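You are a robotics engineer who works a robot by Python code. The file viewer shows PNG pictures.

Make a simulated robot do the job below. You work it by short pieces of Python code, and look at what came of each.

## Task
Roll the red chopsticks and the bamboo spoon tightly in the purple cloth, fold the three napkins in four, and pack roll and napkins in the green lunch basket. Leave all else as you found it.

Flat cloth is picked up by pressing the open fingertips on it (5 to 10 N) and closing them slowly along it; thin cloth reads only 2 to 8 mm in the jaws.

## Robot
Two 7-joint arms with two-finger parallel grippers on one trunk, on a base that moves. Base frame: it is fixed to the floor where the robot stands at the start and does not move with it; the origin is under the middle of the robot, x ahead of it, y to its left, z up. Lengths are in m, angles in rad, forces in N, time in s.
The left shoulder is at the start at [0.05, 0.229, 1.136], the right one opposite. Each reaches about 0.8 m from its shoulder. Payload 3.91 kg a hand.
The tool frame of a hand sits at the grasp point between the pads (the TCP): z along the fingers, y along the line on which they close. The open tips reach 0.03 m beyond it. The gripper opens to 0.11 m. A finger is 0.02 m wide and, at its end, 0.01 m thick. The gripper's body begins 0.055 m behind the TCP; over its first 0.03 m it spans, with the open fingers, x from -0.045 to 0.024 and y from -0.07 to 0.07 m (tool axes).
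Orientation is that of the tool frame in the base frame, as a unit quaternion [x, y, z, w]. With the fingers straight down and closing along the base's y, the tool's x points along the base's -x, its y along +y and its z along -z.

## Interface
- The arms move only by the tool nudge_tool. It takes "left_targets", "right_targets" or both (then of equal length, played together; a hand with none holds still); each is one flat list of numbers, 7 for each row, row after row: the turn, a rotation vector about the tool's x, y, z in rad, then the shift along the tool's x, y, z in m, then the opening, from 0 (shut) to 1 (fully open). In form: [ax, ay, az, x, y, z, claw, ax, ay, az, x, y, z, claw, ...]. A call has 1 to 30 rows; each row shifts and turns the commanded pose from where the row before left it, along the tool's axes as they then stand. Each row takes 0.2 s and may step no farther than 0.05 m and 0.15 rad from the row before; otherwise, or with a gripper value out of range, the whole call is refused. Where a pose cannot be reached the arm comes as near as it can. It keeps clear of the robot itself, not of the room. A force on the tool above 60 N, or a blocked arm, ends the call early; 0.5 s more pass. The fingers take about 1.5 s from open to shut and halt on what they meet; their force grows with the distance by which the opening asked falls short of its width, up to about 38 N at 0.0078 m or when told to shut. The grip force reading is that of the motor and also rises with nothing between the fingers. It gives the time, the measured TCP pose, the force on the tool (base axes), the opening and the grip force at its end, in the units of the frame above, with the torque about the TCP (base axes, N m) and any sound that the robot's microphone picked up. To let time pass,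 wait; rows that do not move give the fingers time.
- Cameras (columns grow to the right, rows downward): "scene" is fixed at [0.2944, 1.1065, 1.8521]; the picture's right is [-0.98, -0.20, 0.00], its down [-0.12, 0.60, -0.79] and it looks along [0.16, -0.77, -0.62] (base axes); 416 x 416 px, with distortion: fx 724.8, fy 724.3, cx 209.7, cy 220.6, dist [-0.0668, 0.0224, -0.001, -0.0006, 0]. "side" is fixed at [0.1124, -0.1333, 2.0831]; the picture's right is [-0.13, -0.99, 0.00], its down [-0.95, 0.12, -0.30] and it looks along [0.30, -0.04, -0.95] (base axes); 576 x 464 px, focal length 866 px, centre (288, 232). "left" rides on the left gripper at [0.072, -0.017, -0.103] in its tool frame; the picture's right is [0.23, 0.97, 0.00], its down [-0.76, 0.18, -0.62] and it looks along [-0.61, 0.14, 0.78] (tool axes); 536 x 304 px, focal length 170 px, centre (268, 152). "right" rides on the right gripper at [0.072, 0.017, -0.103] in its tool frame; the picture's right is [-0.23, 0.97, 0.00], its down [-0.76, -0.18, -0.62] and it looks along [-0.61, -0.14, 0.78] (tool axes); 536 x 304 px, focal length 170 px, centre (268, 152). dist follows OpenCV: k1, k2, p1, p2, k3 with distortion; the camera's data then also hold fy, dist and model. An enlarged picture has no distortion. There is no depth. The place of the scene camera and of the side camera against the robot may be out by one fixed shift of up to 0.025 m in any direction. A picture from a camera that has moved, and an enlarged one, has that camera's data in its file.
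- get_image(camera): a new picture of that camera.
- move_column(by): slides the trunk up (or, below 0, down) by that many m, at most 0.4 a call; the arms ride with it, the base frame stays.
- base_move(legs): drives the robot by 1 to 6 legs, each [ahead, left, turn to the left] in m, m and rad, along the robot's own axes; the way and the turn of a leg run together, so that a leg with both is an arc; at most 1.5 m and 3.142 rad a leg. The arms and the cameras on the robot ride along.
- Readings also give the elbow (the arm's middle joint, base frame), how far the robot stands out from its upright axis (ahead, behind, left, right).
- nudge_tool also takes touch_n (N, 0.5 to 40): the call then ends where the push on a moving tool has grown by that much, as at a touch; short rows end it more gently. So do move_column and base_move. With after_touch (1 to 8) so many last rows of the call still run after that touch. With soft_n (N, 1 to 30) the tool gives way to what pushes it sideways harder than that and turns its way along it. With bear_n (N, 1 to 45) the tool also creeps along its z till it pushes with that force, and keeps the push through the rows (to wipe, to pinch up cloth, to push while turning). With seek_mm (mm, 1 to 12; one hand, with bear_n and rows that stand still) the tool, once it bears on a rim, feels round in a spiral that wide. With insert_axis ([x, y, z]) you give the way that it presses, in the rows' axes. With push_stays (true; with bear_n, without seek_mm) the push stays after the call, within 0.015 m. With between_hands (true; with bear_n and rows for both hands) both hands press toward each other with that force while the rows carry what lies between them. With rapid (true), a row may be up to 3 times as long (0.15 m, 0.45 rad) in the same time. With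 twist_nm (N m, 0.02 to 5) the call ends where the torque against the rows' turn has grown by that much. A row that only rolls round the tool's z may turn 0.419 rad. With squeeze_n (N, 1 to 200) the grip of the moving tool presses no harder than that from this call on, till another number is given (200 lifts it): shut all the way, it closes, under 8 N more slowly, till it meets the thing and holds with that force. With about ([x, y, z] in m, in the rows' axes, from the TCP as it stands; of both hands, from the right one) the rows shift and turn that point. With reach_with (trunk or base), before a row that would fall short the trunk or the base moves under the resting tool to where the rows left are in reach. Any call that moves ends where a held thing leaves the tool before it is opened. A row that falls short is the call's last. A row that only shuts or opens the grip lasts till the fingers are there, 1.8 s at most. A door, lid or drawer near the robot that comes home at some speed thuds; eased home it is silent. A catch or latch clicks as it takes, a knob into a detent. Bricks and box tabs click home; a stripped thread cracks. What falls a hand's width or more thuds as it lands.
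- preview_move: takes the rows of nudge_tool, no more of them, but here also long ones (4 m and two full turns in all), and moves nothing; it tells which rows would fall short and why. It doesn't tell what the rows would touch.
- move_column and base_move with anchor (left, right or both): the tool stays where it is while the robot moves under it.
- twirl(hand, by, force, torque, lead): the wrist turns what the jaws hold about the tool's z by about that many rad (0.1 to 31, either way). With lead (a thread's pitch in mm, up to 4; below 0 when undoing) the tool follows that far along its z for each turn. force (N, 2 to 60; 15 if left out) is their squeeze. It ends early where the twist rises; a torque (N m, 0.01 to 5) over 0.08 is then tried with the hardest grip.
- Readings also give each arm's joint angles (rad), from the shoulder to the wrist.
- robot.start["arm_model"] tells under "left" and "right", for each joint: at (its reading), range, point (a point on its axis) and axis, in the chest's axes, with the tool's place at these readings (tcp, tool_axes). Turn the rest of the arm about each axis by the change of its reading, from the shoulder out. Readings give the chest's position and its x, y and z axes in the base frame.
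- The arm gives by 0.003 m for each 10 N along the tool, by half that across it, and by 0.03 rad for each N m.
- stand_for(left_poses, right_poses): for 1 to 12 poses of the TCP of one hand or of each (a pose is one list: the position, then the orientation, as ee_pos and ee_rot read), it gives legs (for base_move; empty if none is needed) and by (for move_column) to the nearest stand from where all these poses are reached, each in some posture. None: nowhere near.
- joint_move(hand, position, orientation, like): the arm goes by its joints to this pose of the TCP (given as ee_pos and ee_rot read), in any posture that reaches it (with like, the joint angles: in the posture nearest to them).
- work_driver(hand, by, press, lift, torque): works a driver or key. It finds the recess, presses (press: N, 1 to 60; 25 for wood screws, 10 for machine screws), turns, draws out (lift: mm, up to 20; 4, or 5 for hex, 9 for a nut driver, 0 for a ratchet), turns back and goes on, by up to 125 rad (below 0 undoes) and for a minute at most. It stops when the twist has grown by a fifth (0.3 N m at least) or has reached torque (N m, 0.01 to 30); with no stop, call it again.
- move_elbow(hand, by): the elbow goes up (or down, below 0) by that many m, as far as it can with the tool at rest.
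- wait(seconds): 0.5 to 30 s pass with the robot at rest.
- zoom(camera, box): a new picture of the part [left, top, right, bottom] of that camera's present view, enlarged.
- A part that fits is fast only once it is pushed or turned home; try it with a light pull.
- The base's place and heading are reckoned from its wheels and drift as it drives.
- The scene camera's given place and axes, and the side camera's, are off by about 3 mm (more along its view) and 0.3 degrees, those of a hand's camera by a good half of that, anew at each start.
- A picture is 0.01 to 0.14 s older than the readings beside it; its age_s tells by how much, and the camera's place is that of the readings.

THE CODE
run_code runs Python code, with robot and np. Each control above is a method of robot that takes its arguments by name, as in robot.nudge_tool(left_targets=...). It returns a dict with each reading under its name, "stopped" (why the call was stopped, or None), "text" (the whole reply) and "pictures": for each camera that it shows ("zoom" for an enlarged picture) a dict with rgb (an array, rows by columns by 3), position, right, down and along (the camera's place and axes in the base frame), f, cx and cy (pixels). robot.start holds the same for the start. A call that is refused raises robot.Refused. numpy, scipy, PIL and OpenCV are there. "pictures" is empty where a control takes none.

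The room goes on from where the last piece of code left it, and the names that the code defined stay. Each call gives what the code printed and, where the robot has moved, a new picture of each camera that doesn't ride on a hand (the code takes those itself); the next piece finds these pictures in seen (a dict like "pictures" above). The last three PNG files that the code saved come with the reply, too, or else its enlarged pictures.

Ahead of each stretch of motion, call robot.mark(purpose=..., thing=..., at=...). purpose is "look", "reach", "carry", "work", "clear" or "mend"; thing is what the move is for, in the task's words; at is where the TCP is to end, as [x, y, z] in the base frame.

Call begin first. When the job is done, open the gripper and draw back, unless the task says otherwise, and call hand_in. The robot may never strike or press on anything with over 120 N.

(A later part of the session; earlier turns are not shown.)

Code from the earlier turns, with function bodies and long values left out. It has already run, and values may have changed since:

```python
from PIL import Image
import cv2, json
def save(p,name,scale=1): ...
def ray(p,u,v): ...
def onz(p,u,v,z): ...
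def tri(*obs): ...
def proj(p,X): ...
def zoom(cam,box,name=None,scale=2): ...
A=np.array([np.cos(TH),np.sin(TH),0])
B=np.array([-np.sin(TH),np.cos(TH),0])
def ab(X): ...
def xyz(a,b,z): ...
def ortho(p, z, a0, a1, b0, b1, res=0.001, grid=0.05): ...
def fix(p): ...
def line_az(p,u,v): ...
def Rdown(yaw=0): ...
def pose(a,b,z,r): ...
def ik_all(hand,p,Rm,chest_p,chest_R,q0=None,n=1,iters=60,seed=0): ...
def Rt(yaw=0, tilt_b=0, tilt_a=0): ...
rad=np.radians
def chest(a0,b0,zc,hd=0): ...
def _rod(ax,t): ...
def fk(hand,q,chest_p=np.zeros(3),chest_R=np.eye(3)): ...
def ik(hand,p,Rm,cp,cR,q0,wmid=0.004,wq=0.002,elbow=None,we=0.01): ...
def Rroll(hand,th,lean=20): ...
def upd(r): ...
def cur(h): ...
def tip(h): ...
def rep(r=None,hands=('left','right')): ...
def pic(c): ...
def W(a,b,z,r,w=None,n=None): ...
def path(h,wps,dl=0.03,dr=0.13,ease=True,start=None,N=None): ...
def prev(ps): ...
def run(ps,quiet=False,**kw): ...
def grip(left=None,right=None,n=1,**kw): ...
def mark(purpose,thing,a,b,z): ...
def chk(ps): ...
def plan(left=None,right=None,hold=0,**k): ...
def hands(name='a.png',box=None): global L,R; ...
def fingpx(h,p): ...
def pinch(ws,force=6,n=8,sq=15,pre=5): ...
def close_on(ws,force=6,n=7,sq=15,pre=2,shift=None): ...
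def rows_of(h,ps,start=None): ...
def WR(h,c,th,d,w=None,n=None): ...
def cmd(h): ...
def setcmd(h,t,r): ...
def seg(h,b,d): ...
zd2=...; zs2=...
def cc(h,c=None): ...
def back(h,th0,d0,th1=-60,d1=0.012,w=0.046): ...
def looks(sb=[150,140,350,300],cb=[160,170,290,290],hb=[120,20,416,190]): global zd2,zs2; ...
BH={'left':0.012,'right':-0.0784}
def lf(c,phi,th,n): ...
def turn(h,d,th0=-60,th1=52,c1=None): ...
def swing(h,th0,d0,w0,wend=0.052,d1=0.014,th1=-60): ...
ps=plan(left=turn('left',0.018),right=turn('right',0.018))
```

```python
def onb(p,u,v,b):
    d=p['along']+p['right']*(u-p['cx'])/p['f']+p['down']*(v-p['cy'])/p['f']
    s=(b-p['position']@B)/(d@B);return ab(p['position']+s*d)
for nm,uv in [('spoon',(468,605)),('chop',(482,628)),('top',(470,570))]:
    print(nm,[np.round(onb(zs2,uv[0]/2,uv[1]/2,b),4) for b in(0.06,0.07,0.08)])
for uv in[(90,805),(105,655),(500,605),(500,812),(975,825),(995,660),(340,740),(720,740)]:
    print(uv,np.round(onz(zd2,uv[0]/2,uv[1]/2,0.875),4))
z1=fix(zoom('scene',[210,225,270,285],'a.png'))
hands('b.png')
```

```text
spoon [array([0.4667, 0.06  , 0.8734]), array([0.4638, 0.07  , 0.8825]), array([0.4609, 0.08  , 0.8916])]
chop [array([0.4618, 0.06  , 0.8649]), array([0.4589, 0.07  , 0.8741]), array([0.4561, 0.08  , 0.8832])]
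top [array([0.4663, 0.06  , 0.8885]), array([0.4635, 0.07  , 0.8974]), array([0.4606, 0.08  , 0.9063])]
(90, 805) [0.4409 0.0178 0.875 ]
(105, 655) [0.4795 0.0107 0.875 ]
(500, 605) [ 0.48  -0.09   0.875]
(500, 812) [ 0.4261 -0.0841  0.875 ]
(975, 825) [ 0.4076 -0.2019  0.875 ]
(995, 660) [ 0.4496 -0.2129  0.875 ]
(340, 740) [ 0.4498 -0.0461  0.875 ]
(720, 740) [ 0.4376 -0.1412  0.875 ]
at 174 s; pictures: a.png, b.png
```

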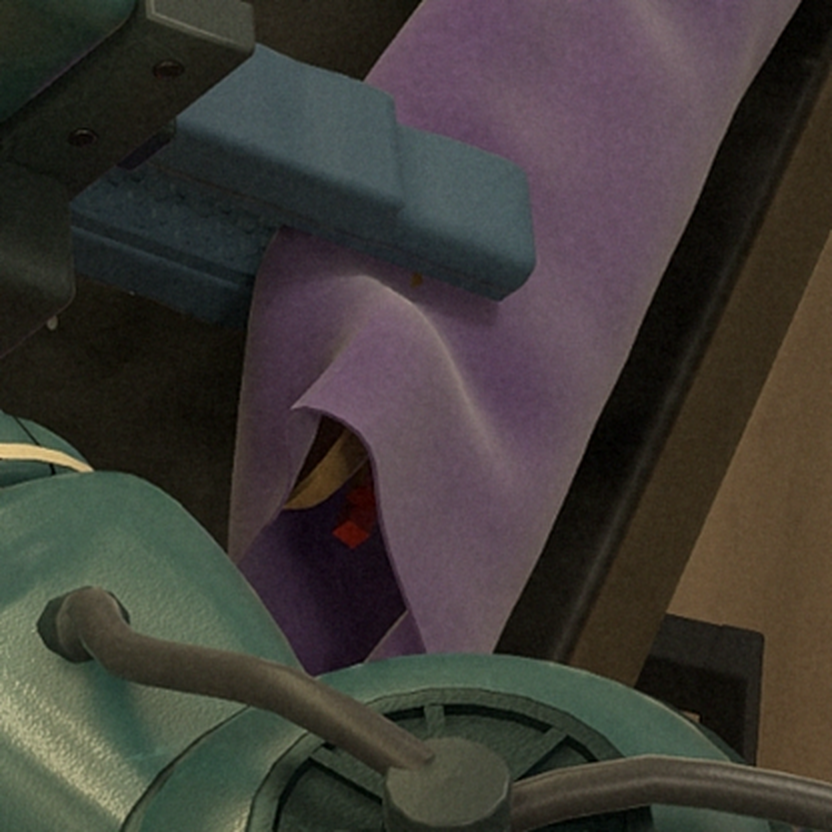

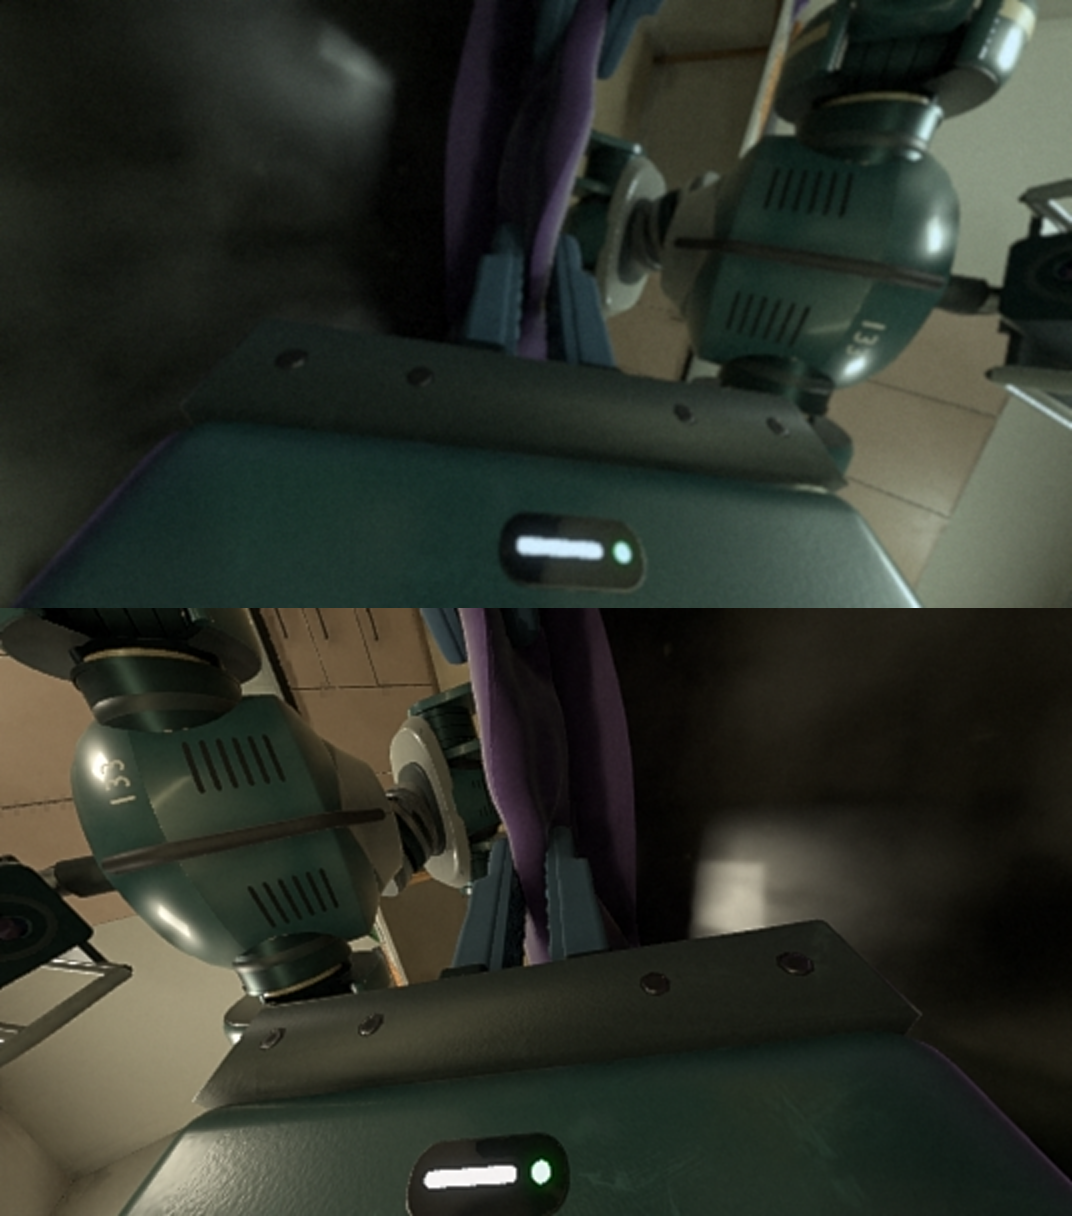

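```python
z2=fix(zoom('side',[240,225,336,302],'a.png'))
z3=fix(zoom('scene',[230,190,285,245],'b.png'))
def enh(name,g=0.5):
    im=np.asarray(Image.open(name)).astype(float)/255
    Image.fromarray((np.clip(im**g,0,1)*255).astype(np.uint8)).save(name)
hands('c.png',box=[150,0,386,140]);enh('c.png',0.5)
```

```text
at 178 s; pictures: a.png, b.png, c.png
```

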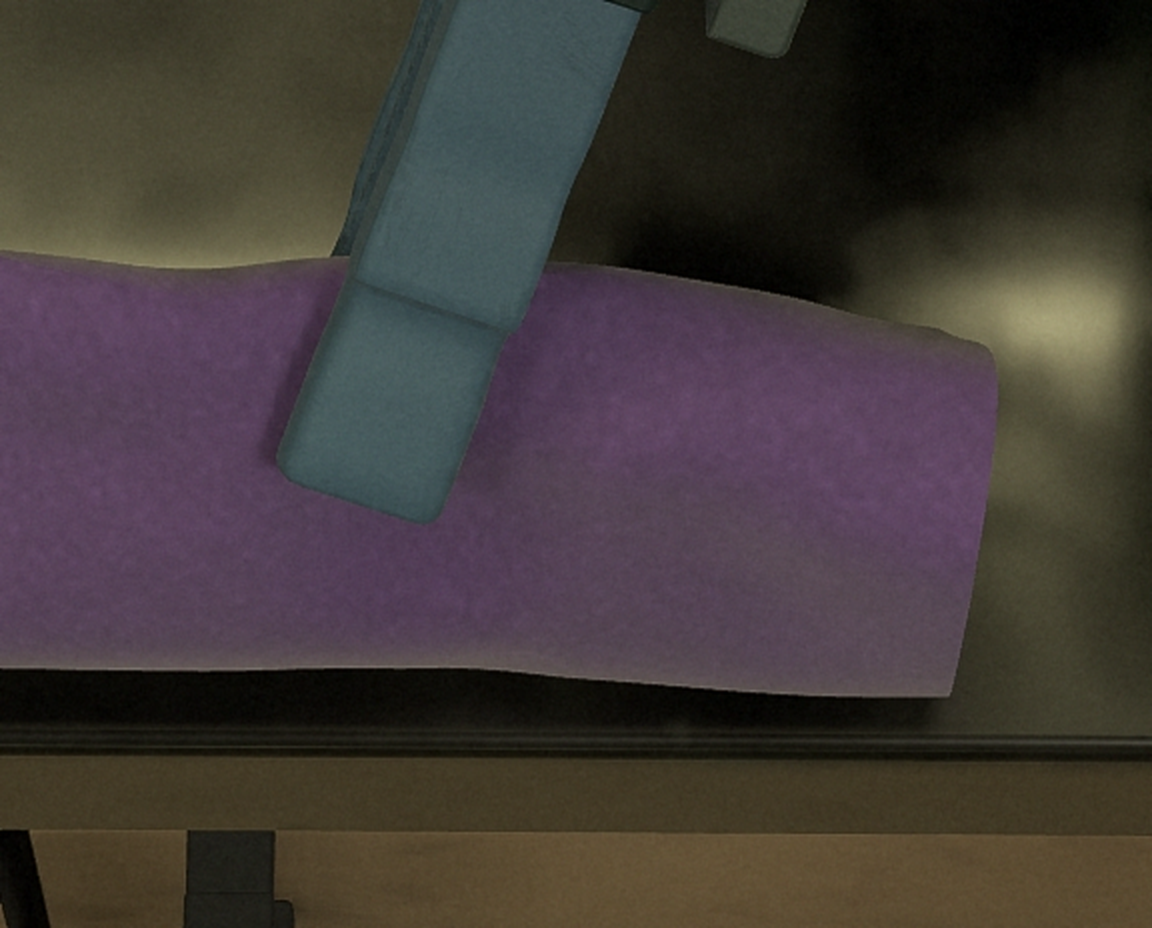

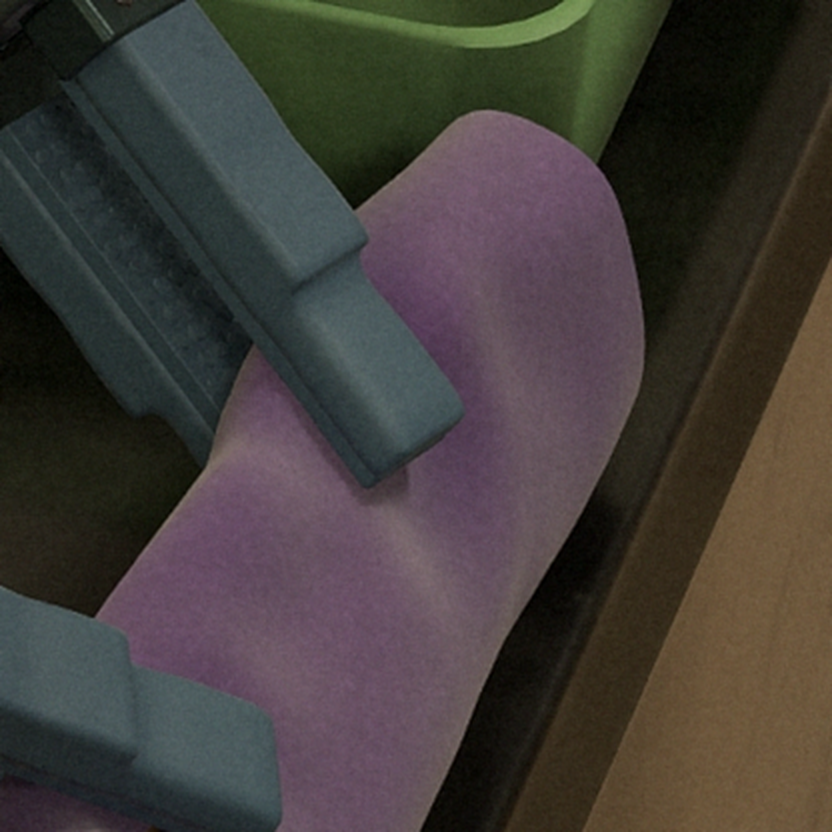

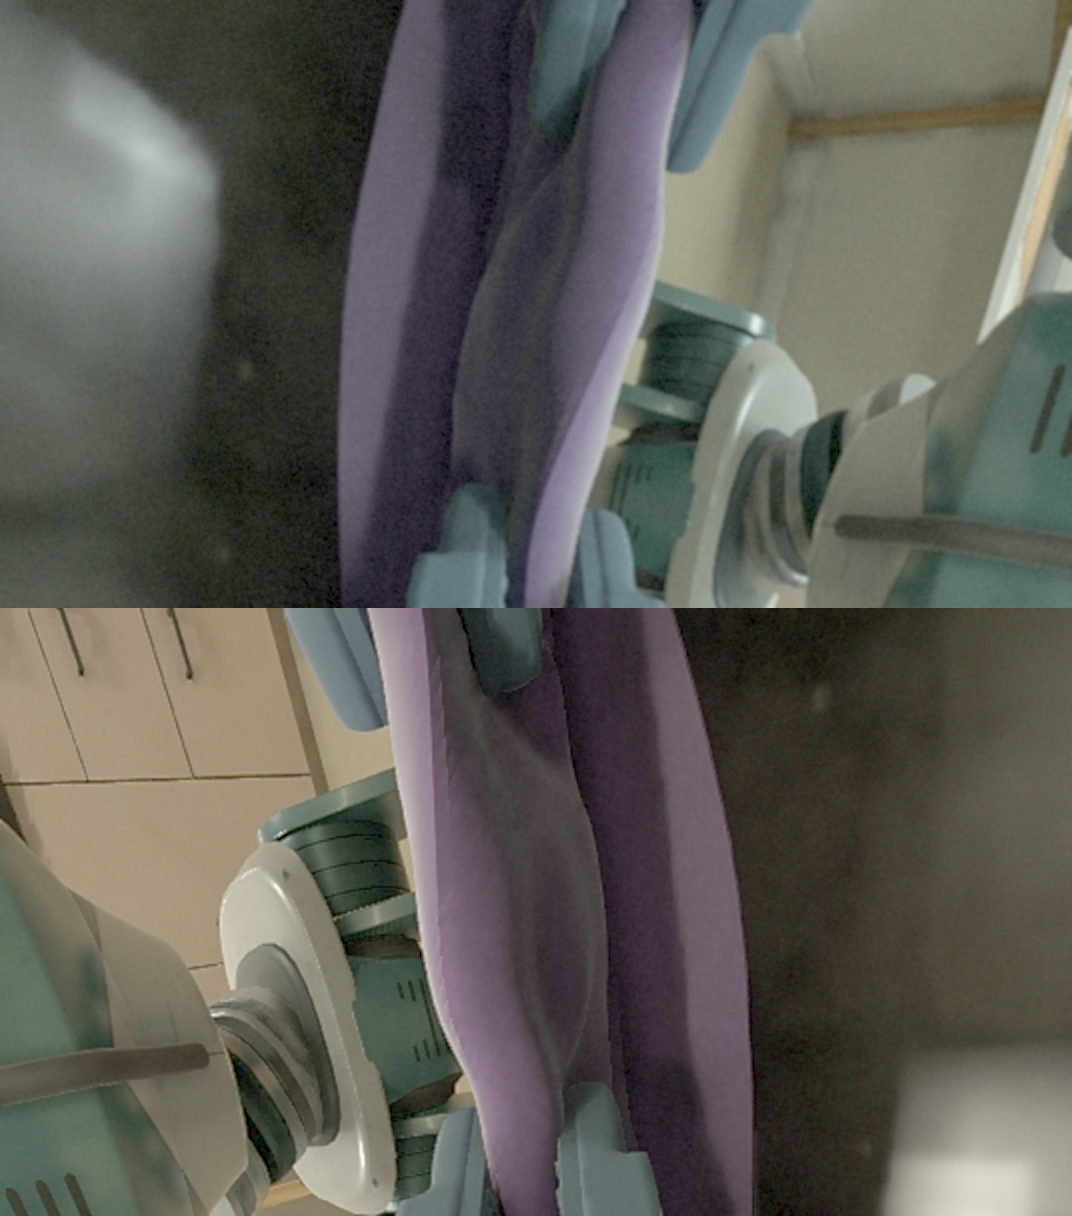

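```python
def WO(h,c,th,ro,fo,d,n=None):
    u=(fo-ro)/2;t=rad(th)
    c2=(c[0]+u*np.cos(t),BH[h],c[2]-u*np.sin(t))
    return WR(h,c2,th,d,ro+fo,n)
def swing2(h,c,d0):
    return [WO(h,c,52,0.013,0.015,d0,2),WO(h,c,42,0.016,0.025,0.002,2),WO(h,c,20,0.016,0.038,-0.003,3.2),WO(h,c,-10,0.015,0.042,0.001,4.2),WO(h,c,-40,0.014,0.042,0.009,4.2),WO(h,c,-60,0.013,0.036,0.018,3)]
Cn=np.array([0.469,0,0.875])
ps=plan(right=swing2('right',Cn,0.009));pr=prev(ps)
mark('work','roll the purple cloth: right hand regrips',0.487,-0.076,0.86)
if 'every row is in reach' in pr['text']:
    r=run(ps);looks()
```

```text
preview [21] every row is in reach
t 184.9 stopped: None
  right tip [ 0.4918 -0.0748  0.8683] x [-0.3   0.94  0.18] z [ 0.81  0.35 -0.47] w 0.0486 gf 0.0 F [-0.4, 0.4, 0.0] 
      q [1.66, 0.72, -1.81, 2.43, -2.77, 1.26, 0.23] elbow [ 0.34 -0.45  1.02]
   ["right joints allow a turn about the tool's z of: [3.316, -4.014]"]
at 185 s; pictures: scene, side, a.png, b.png, c.png
```

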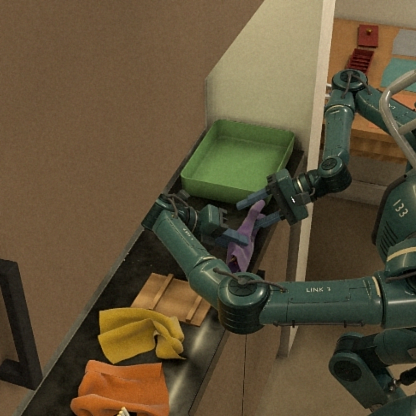

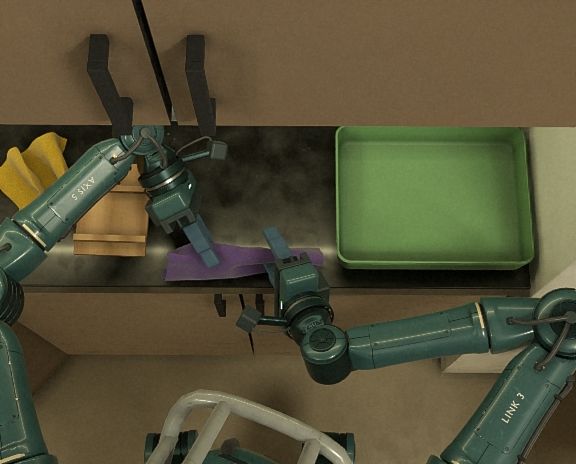

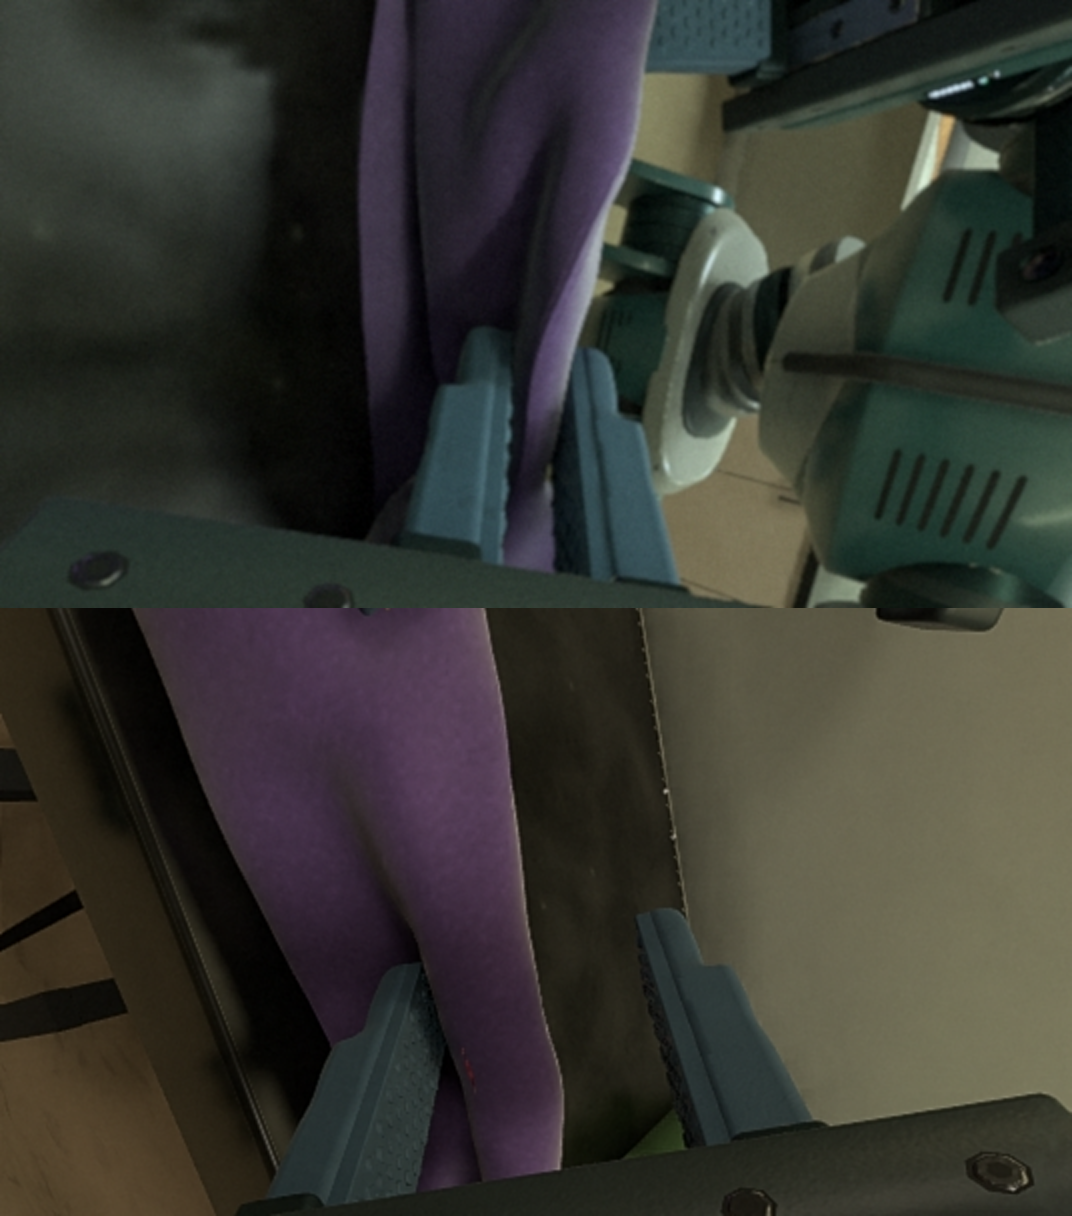

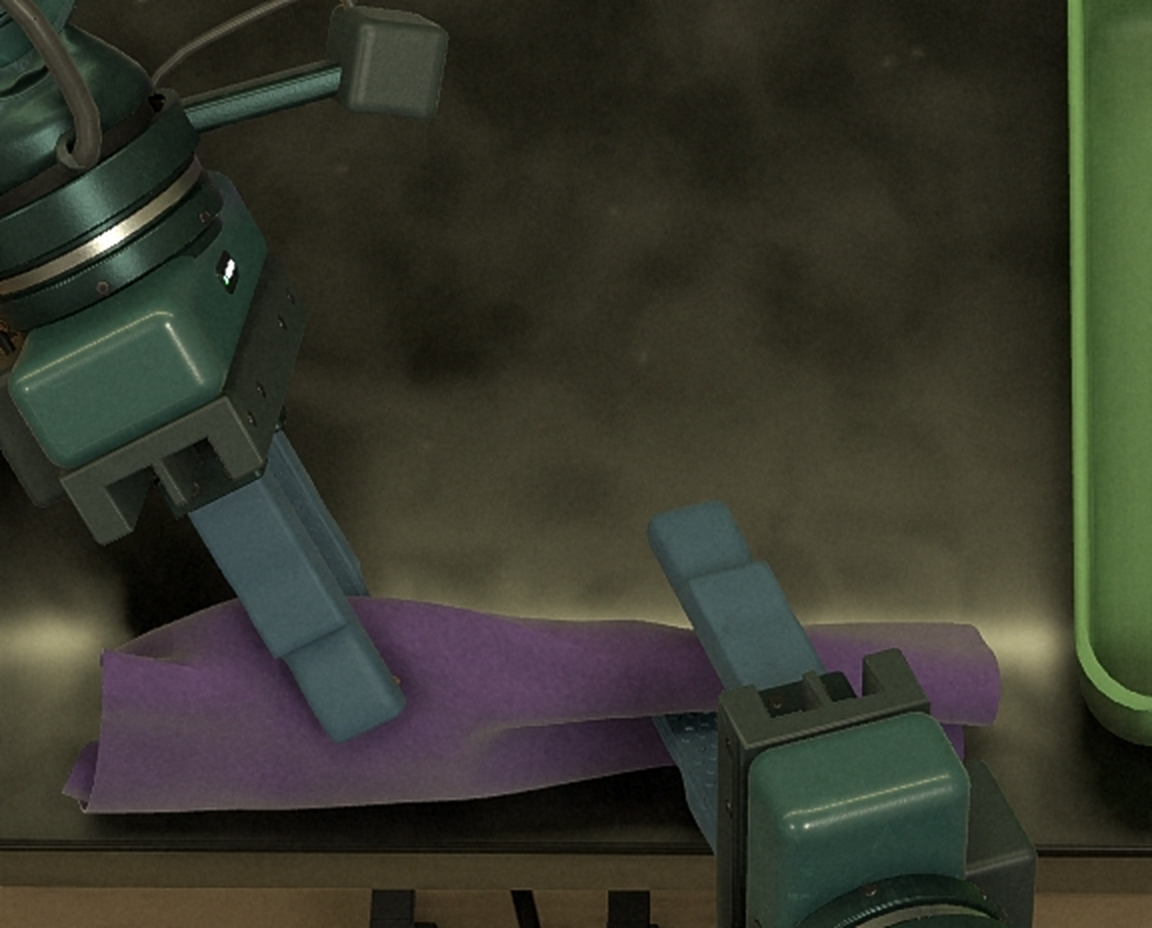

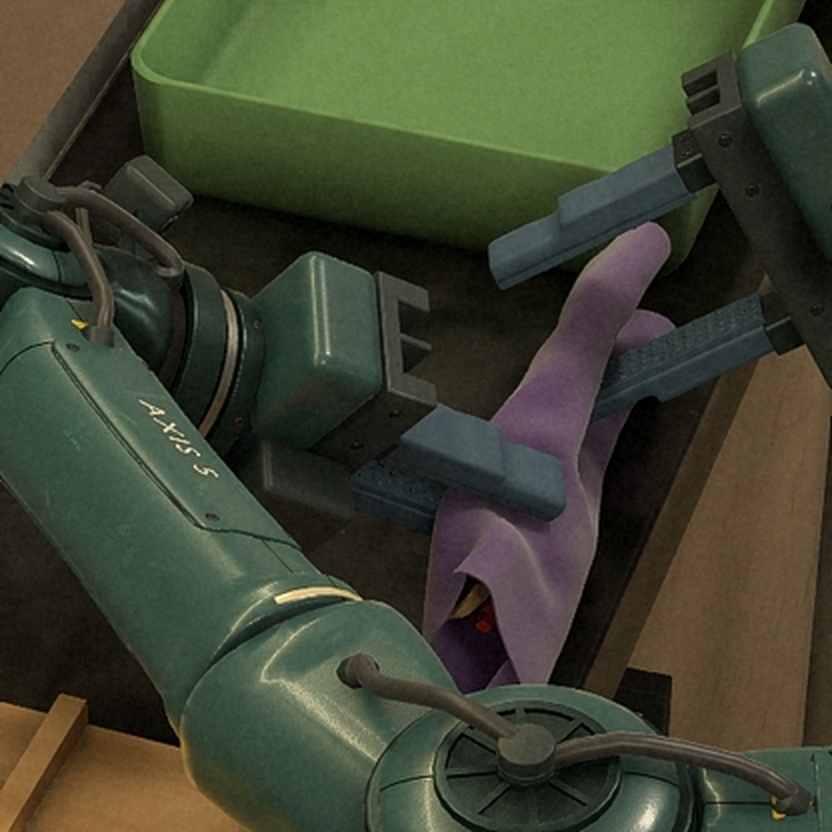

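```python
Lz=zoom('left',[180,0,340,150],'a.png');enh('a.png',0.5)
Lf=pic('left');Image.fromarray(cv2.resize(Lf['rgb'],None,fx=2,fy=2,interpolation=cv2.INTER_CUBIC)).save('b.png');enh('b.png',0.5)
z3=fix(zoom('scene',[215,195,285,280],'c.png'));enh('c.png',0.6)
```

```text
at 185 s; pictures: a.png, b.png, c.png
```

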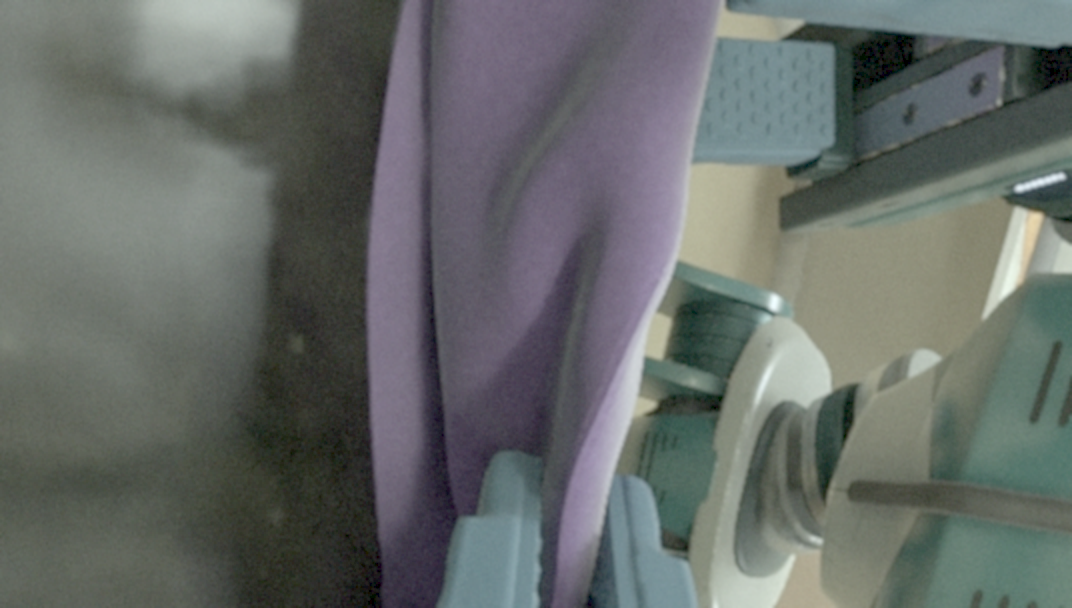

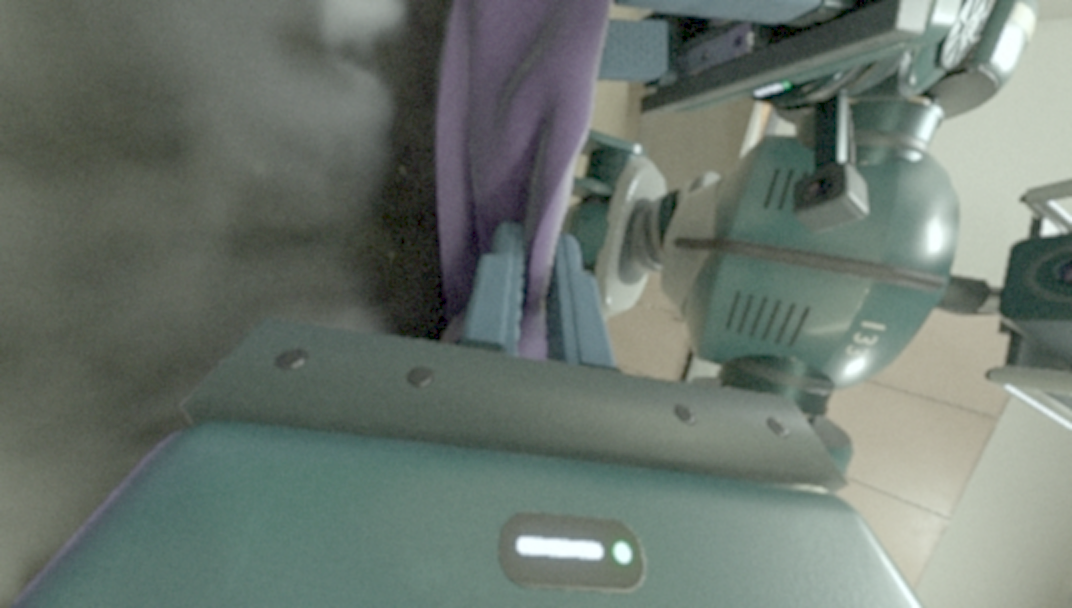

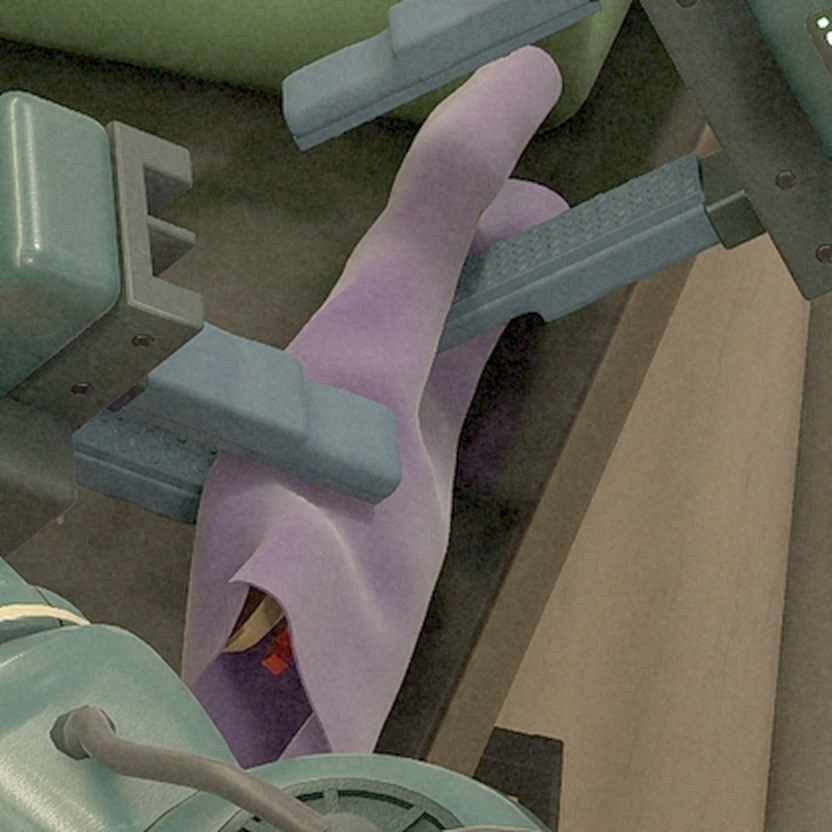

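```python
def ona(p,u,v,a):
    d=p['along']+p['right']*(u-p['cx'])/p['f']+p['down']*(v-p['cy'])/p['f']
    s=(a-p['position']@A)/(d@A);return ab(p['position']+s*d)
print('cam',np.round(ab(Lz['position']),3))
for nm,uv in [('end',(405,5)),('end',(368,250)),('end',(382,590)),('fold',(432,5)),('fold',(432,250)),('fold',(452,500)),('top',(718,5)),('top',(675,260))]:
    print(nm,uv,'z.828',np.round(ab(onz(Lz,uv[0]/2,uv[1]/2,0.828)),3),'a.46',np.round(ona(Lz,uv[0]/2,uv[1]/2,0.46),3),'a.475',np.round(ona(Lz,uv[0]/2,uv[1]/2,0.475),3))
for j in robot.start['arm_model']['left']['joints'] if 'joints' in robot.start['arm_model']['left'] else [robot.start['arm_model']['left']]:print(j)
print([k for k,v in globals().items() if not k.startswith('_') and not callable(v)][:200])
```

```text
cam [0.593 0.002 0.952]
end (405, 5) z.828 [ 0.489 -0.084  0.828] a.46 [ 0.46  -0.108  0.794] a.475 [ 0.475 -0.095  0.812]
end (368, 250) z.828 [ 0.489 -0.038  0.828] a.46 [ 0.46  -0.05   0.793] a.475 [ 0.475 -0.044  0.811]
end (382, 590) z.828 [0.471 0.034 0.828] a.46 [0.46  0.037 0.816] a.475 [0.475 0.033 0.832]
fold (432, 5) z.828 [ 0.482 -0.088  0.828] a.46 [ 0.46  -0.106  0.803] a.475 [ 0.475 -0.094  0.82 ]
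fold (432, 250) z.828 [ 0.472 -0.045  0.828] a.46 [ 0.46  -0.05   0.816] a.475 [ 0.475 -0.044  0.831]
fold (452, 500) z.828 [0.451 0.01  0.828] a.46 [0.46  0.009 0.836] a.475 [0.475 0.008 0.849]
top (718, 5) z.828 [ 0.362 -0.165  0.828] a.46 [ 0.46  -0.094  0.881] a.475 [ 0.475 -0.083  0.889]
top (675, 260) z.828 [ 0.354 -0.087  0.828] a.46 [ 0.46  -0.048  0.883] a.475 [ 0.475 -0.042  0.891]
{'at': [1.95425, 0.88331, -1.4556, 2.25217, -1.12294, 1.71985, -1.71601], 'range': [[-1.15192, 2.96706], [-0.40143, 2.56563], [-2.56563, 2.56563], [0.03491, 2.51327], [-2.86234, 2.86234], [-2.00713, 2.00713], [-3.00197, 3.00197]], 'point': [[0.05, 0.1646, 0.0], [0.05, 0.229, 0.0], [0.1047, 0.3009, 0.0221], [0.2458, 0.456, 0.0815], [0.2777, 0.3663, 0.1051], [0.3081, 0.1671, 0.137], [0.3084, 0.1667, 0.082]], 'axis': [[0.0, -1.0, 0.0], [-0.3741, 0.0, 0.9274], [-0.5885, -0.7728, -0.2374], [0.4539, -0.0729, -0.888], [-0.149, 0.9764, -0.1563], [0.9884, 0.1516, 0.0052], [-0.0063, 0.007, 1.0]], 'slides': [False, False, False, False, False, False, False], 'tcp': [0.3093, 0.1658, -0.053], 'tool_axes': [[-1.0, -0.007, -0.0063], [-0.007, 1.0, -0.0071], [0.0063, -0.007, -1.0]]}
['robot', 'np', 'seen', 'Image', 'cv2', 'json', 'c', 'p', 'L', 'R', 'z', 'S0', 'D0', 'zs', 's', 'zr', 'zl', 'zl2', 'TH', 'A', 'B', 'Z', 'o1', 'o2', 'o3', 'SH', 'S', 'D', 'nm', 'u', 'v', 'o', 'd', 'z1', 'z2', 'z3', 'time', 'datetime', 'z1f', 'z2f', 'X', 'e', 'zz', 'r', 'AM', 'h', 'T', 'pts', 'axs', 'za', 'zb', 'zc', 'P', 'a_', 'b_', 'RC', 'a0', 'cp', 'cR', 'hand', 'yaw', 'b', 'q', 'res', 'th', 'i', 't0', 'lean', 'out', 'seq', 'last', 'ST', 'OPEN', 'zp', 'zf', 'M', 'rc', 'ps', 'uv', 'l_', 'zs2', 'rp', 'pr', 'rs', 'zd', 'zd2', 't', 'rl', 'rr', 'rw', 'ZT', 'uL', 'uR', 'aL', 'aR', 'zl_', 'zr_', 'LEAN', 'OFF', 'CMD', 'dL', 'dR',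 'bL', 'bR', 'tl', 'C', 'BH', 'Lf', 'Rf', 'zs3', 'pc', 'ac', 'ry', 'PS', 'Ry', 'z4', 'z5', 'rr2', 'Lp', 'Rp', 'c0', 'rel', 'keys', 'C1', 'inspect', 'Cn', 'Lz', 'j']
at 185 s; pictures: none, as the robot has not moved
```

```python
mark('work','roll the purple cloth: right hand grips',0.487,-0.076,0.858)
r=run(plan(right=[WO('right',Cn,-60,0.011,0.015,0.018,3),WR('right',cc('right',Cn),-60,0.018,0.0,n=3)],hold=5),squeeze_n=14)
ps=plan(left=swing2('left',Cn,0.009));pr=prev(ps)
looks()
```

```text
t 189.7 stopped: None
  right tip [ 0.4862 -0.0764  0.8572] x [-0.3   0.94  0.17] z [ 0.81  0.34 -0.48] w 0.0121 gf 13.2 F [-3.0, 0.3, -0.4] 
      q [1.64, 0.71, -1.83, 2.44, -2.81, 1.29, 0.24] elbow [ 0.34 -0.45  1.02]
   ["right joints allow a turn about the tool's z of: [3.142, -4.014]"]
preview [21] every row is in reach
at 190 s; pictures: scene, side, a.png, b.png, c.png
```

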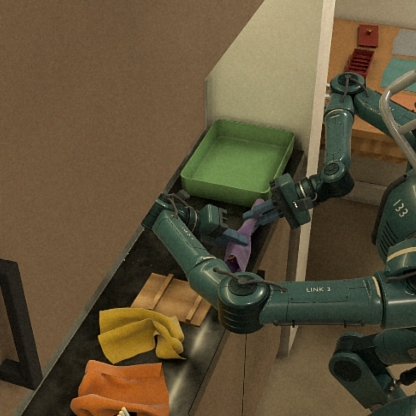

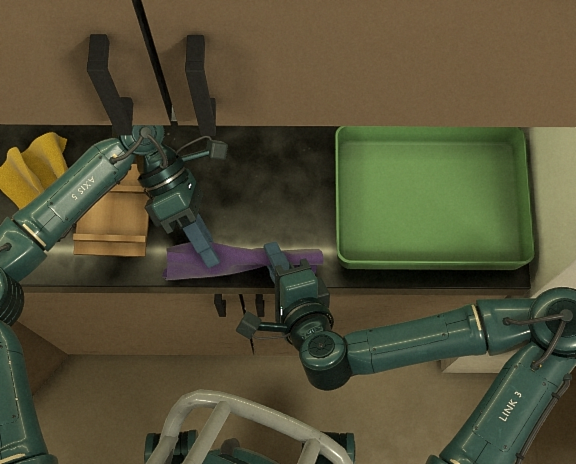

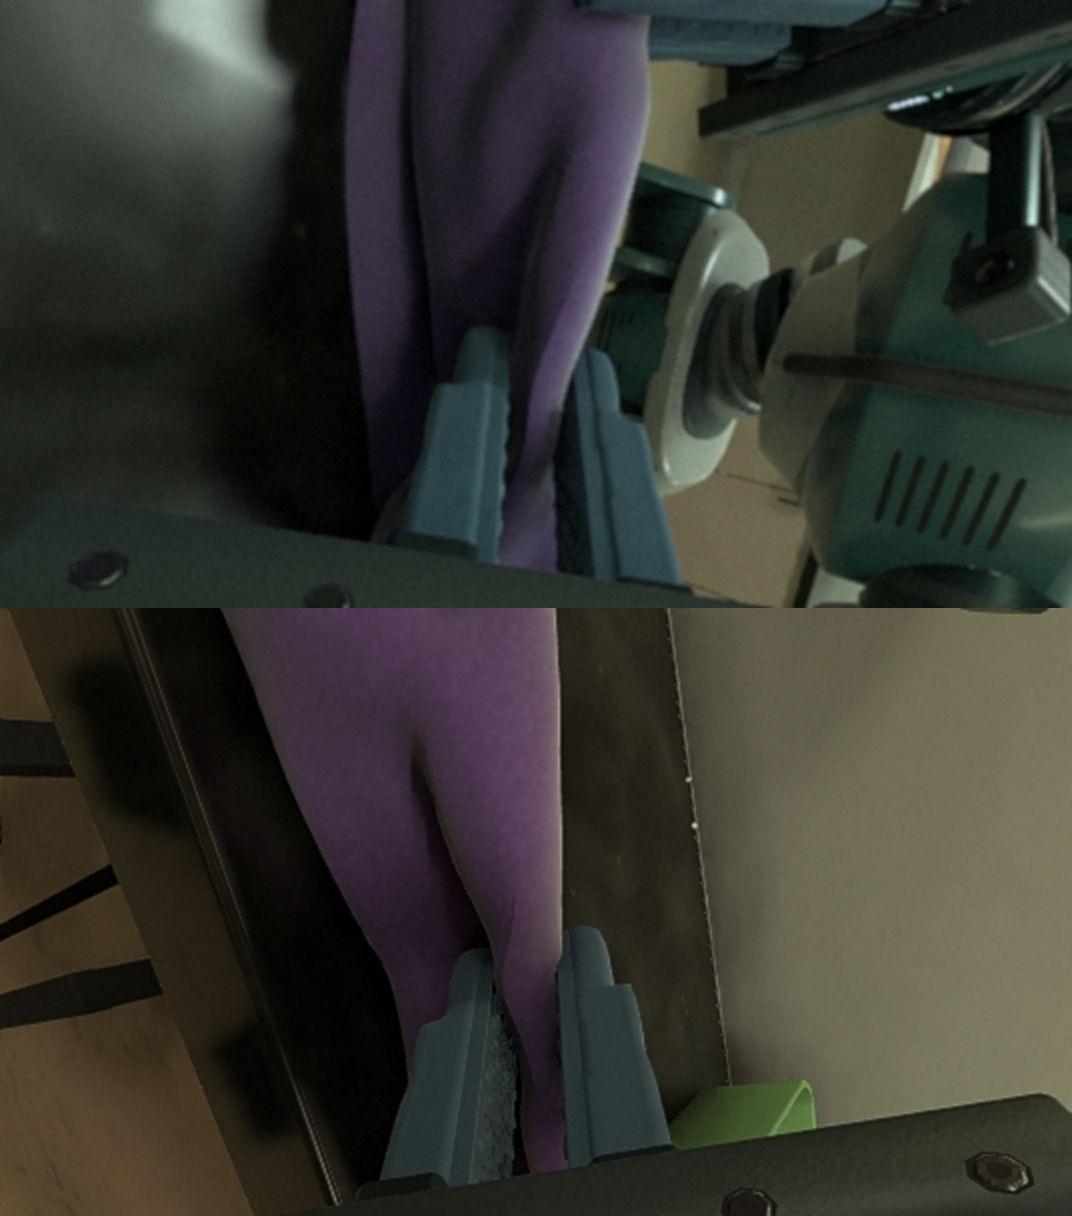

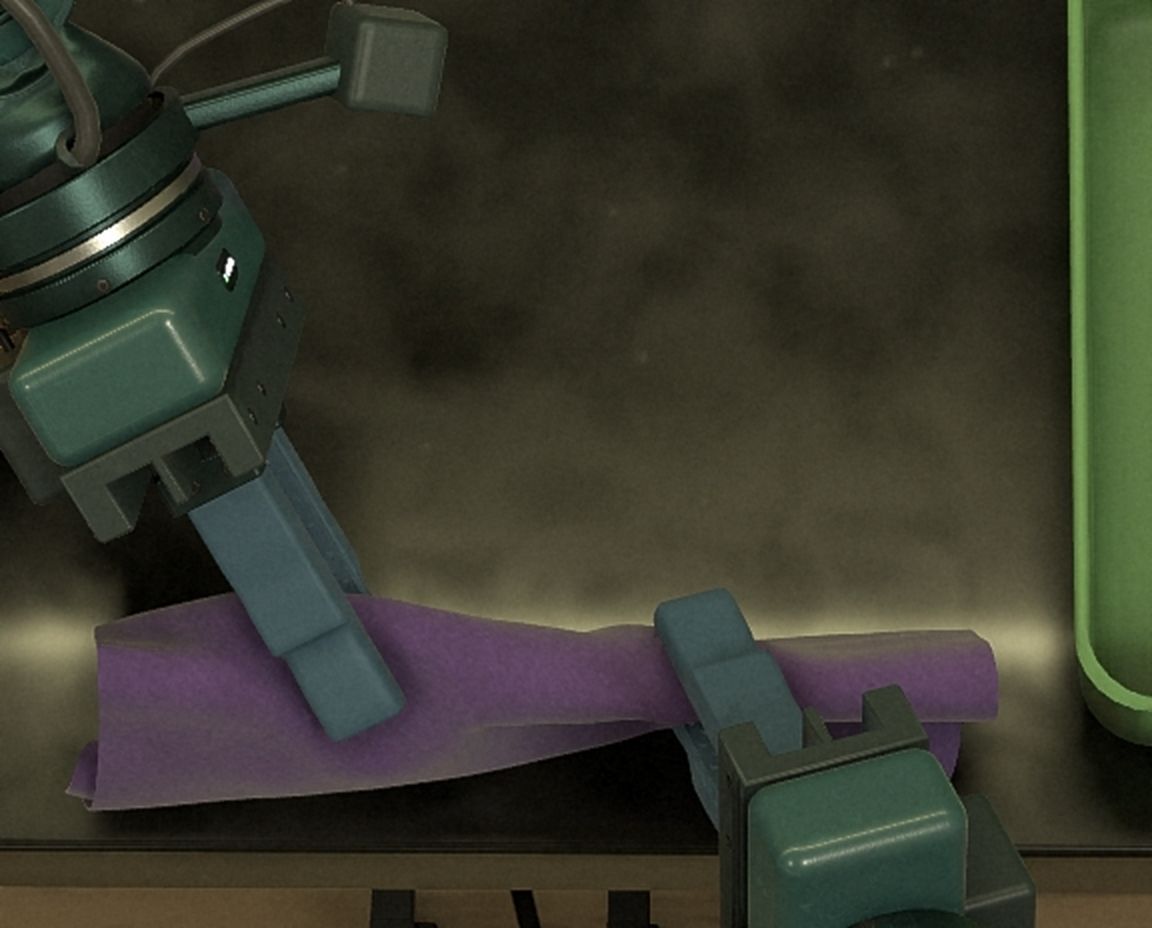

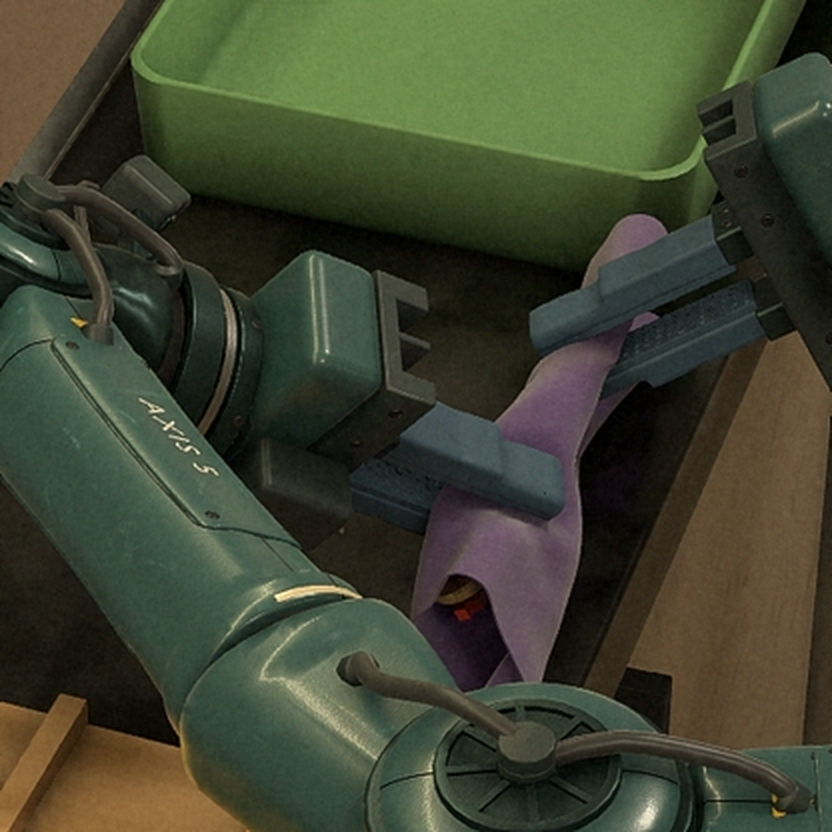

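```python
Cn=np.array([0.470,0,0.876])
ps=plan(left=swing2('left',Cn,0.010))
mark('work','roll the purple cloth: left hand regrips',0.487,0.004,0.868)
r=run(ps);looks()
z1=fix(zoom('scene',[205,225,270,290],'b.png'));enh('b.png',0.7)
```

```text
t 194.4 stopped: None
  left tip [0.489  0.0037 0.8778] x [-0.41 -0.88  0.24] z [ 0.76 -0.47 -0.45] w 0.0484 gf 0.0 F [-0.4, -2.1, -1.3] 
      q [1.57, 0.79, -1.69, 2.42, -2.75, 1.09, 0.11] elbow [0.32 0.41 1.  ]
   ["left joints allow a turn about the tool's z of: [3.491, -4.014]"]
at 196 s; pictures: scene, side, a.png, c.png, b.png
```

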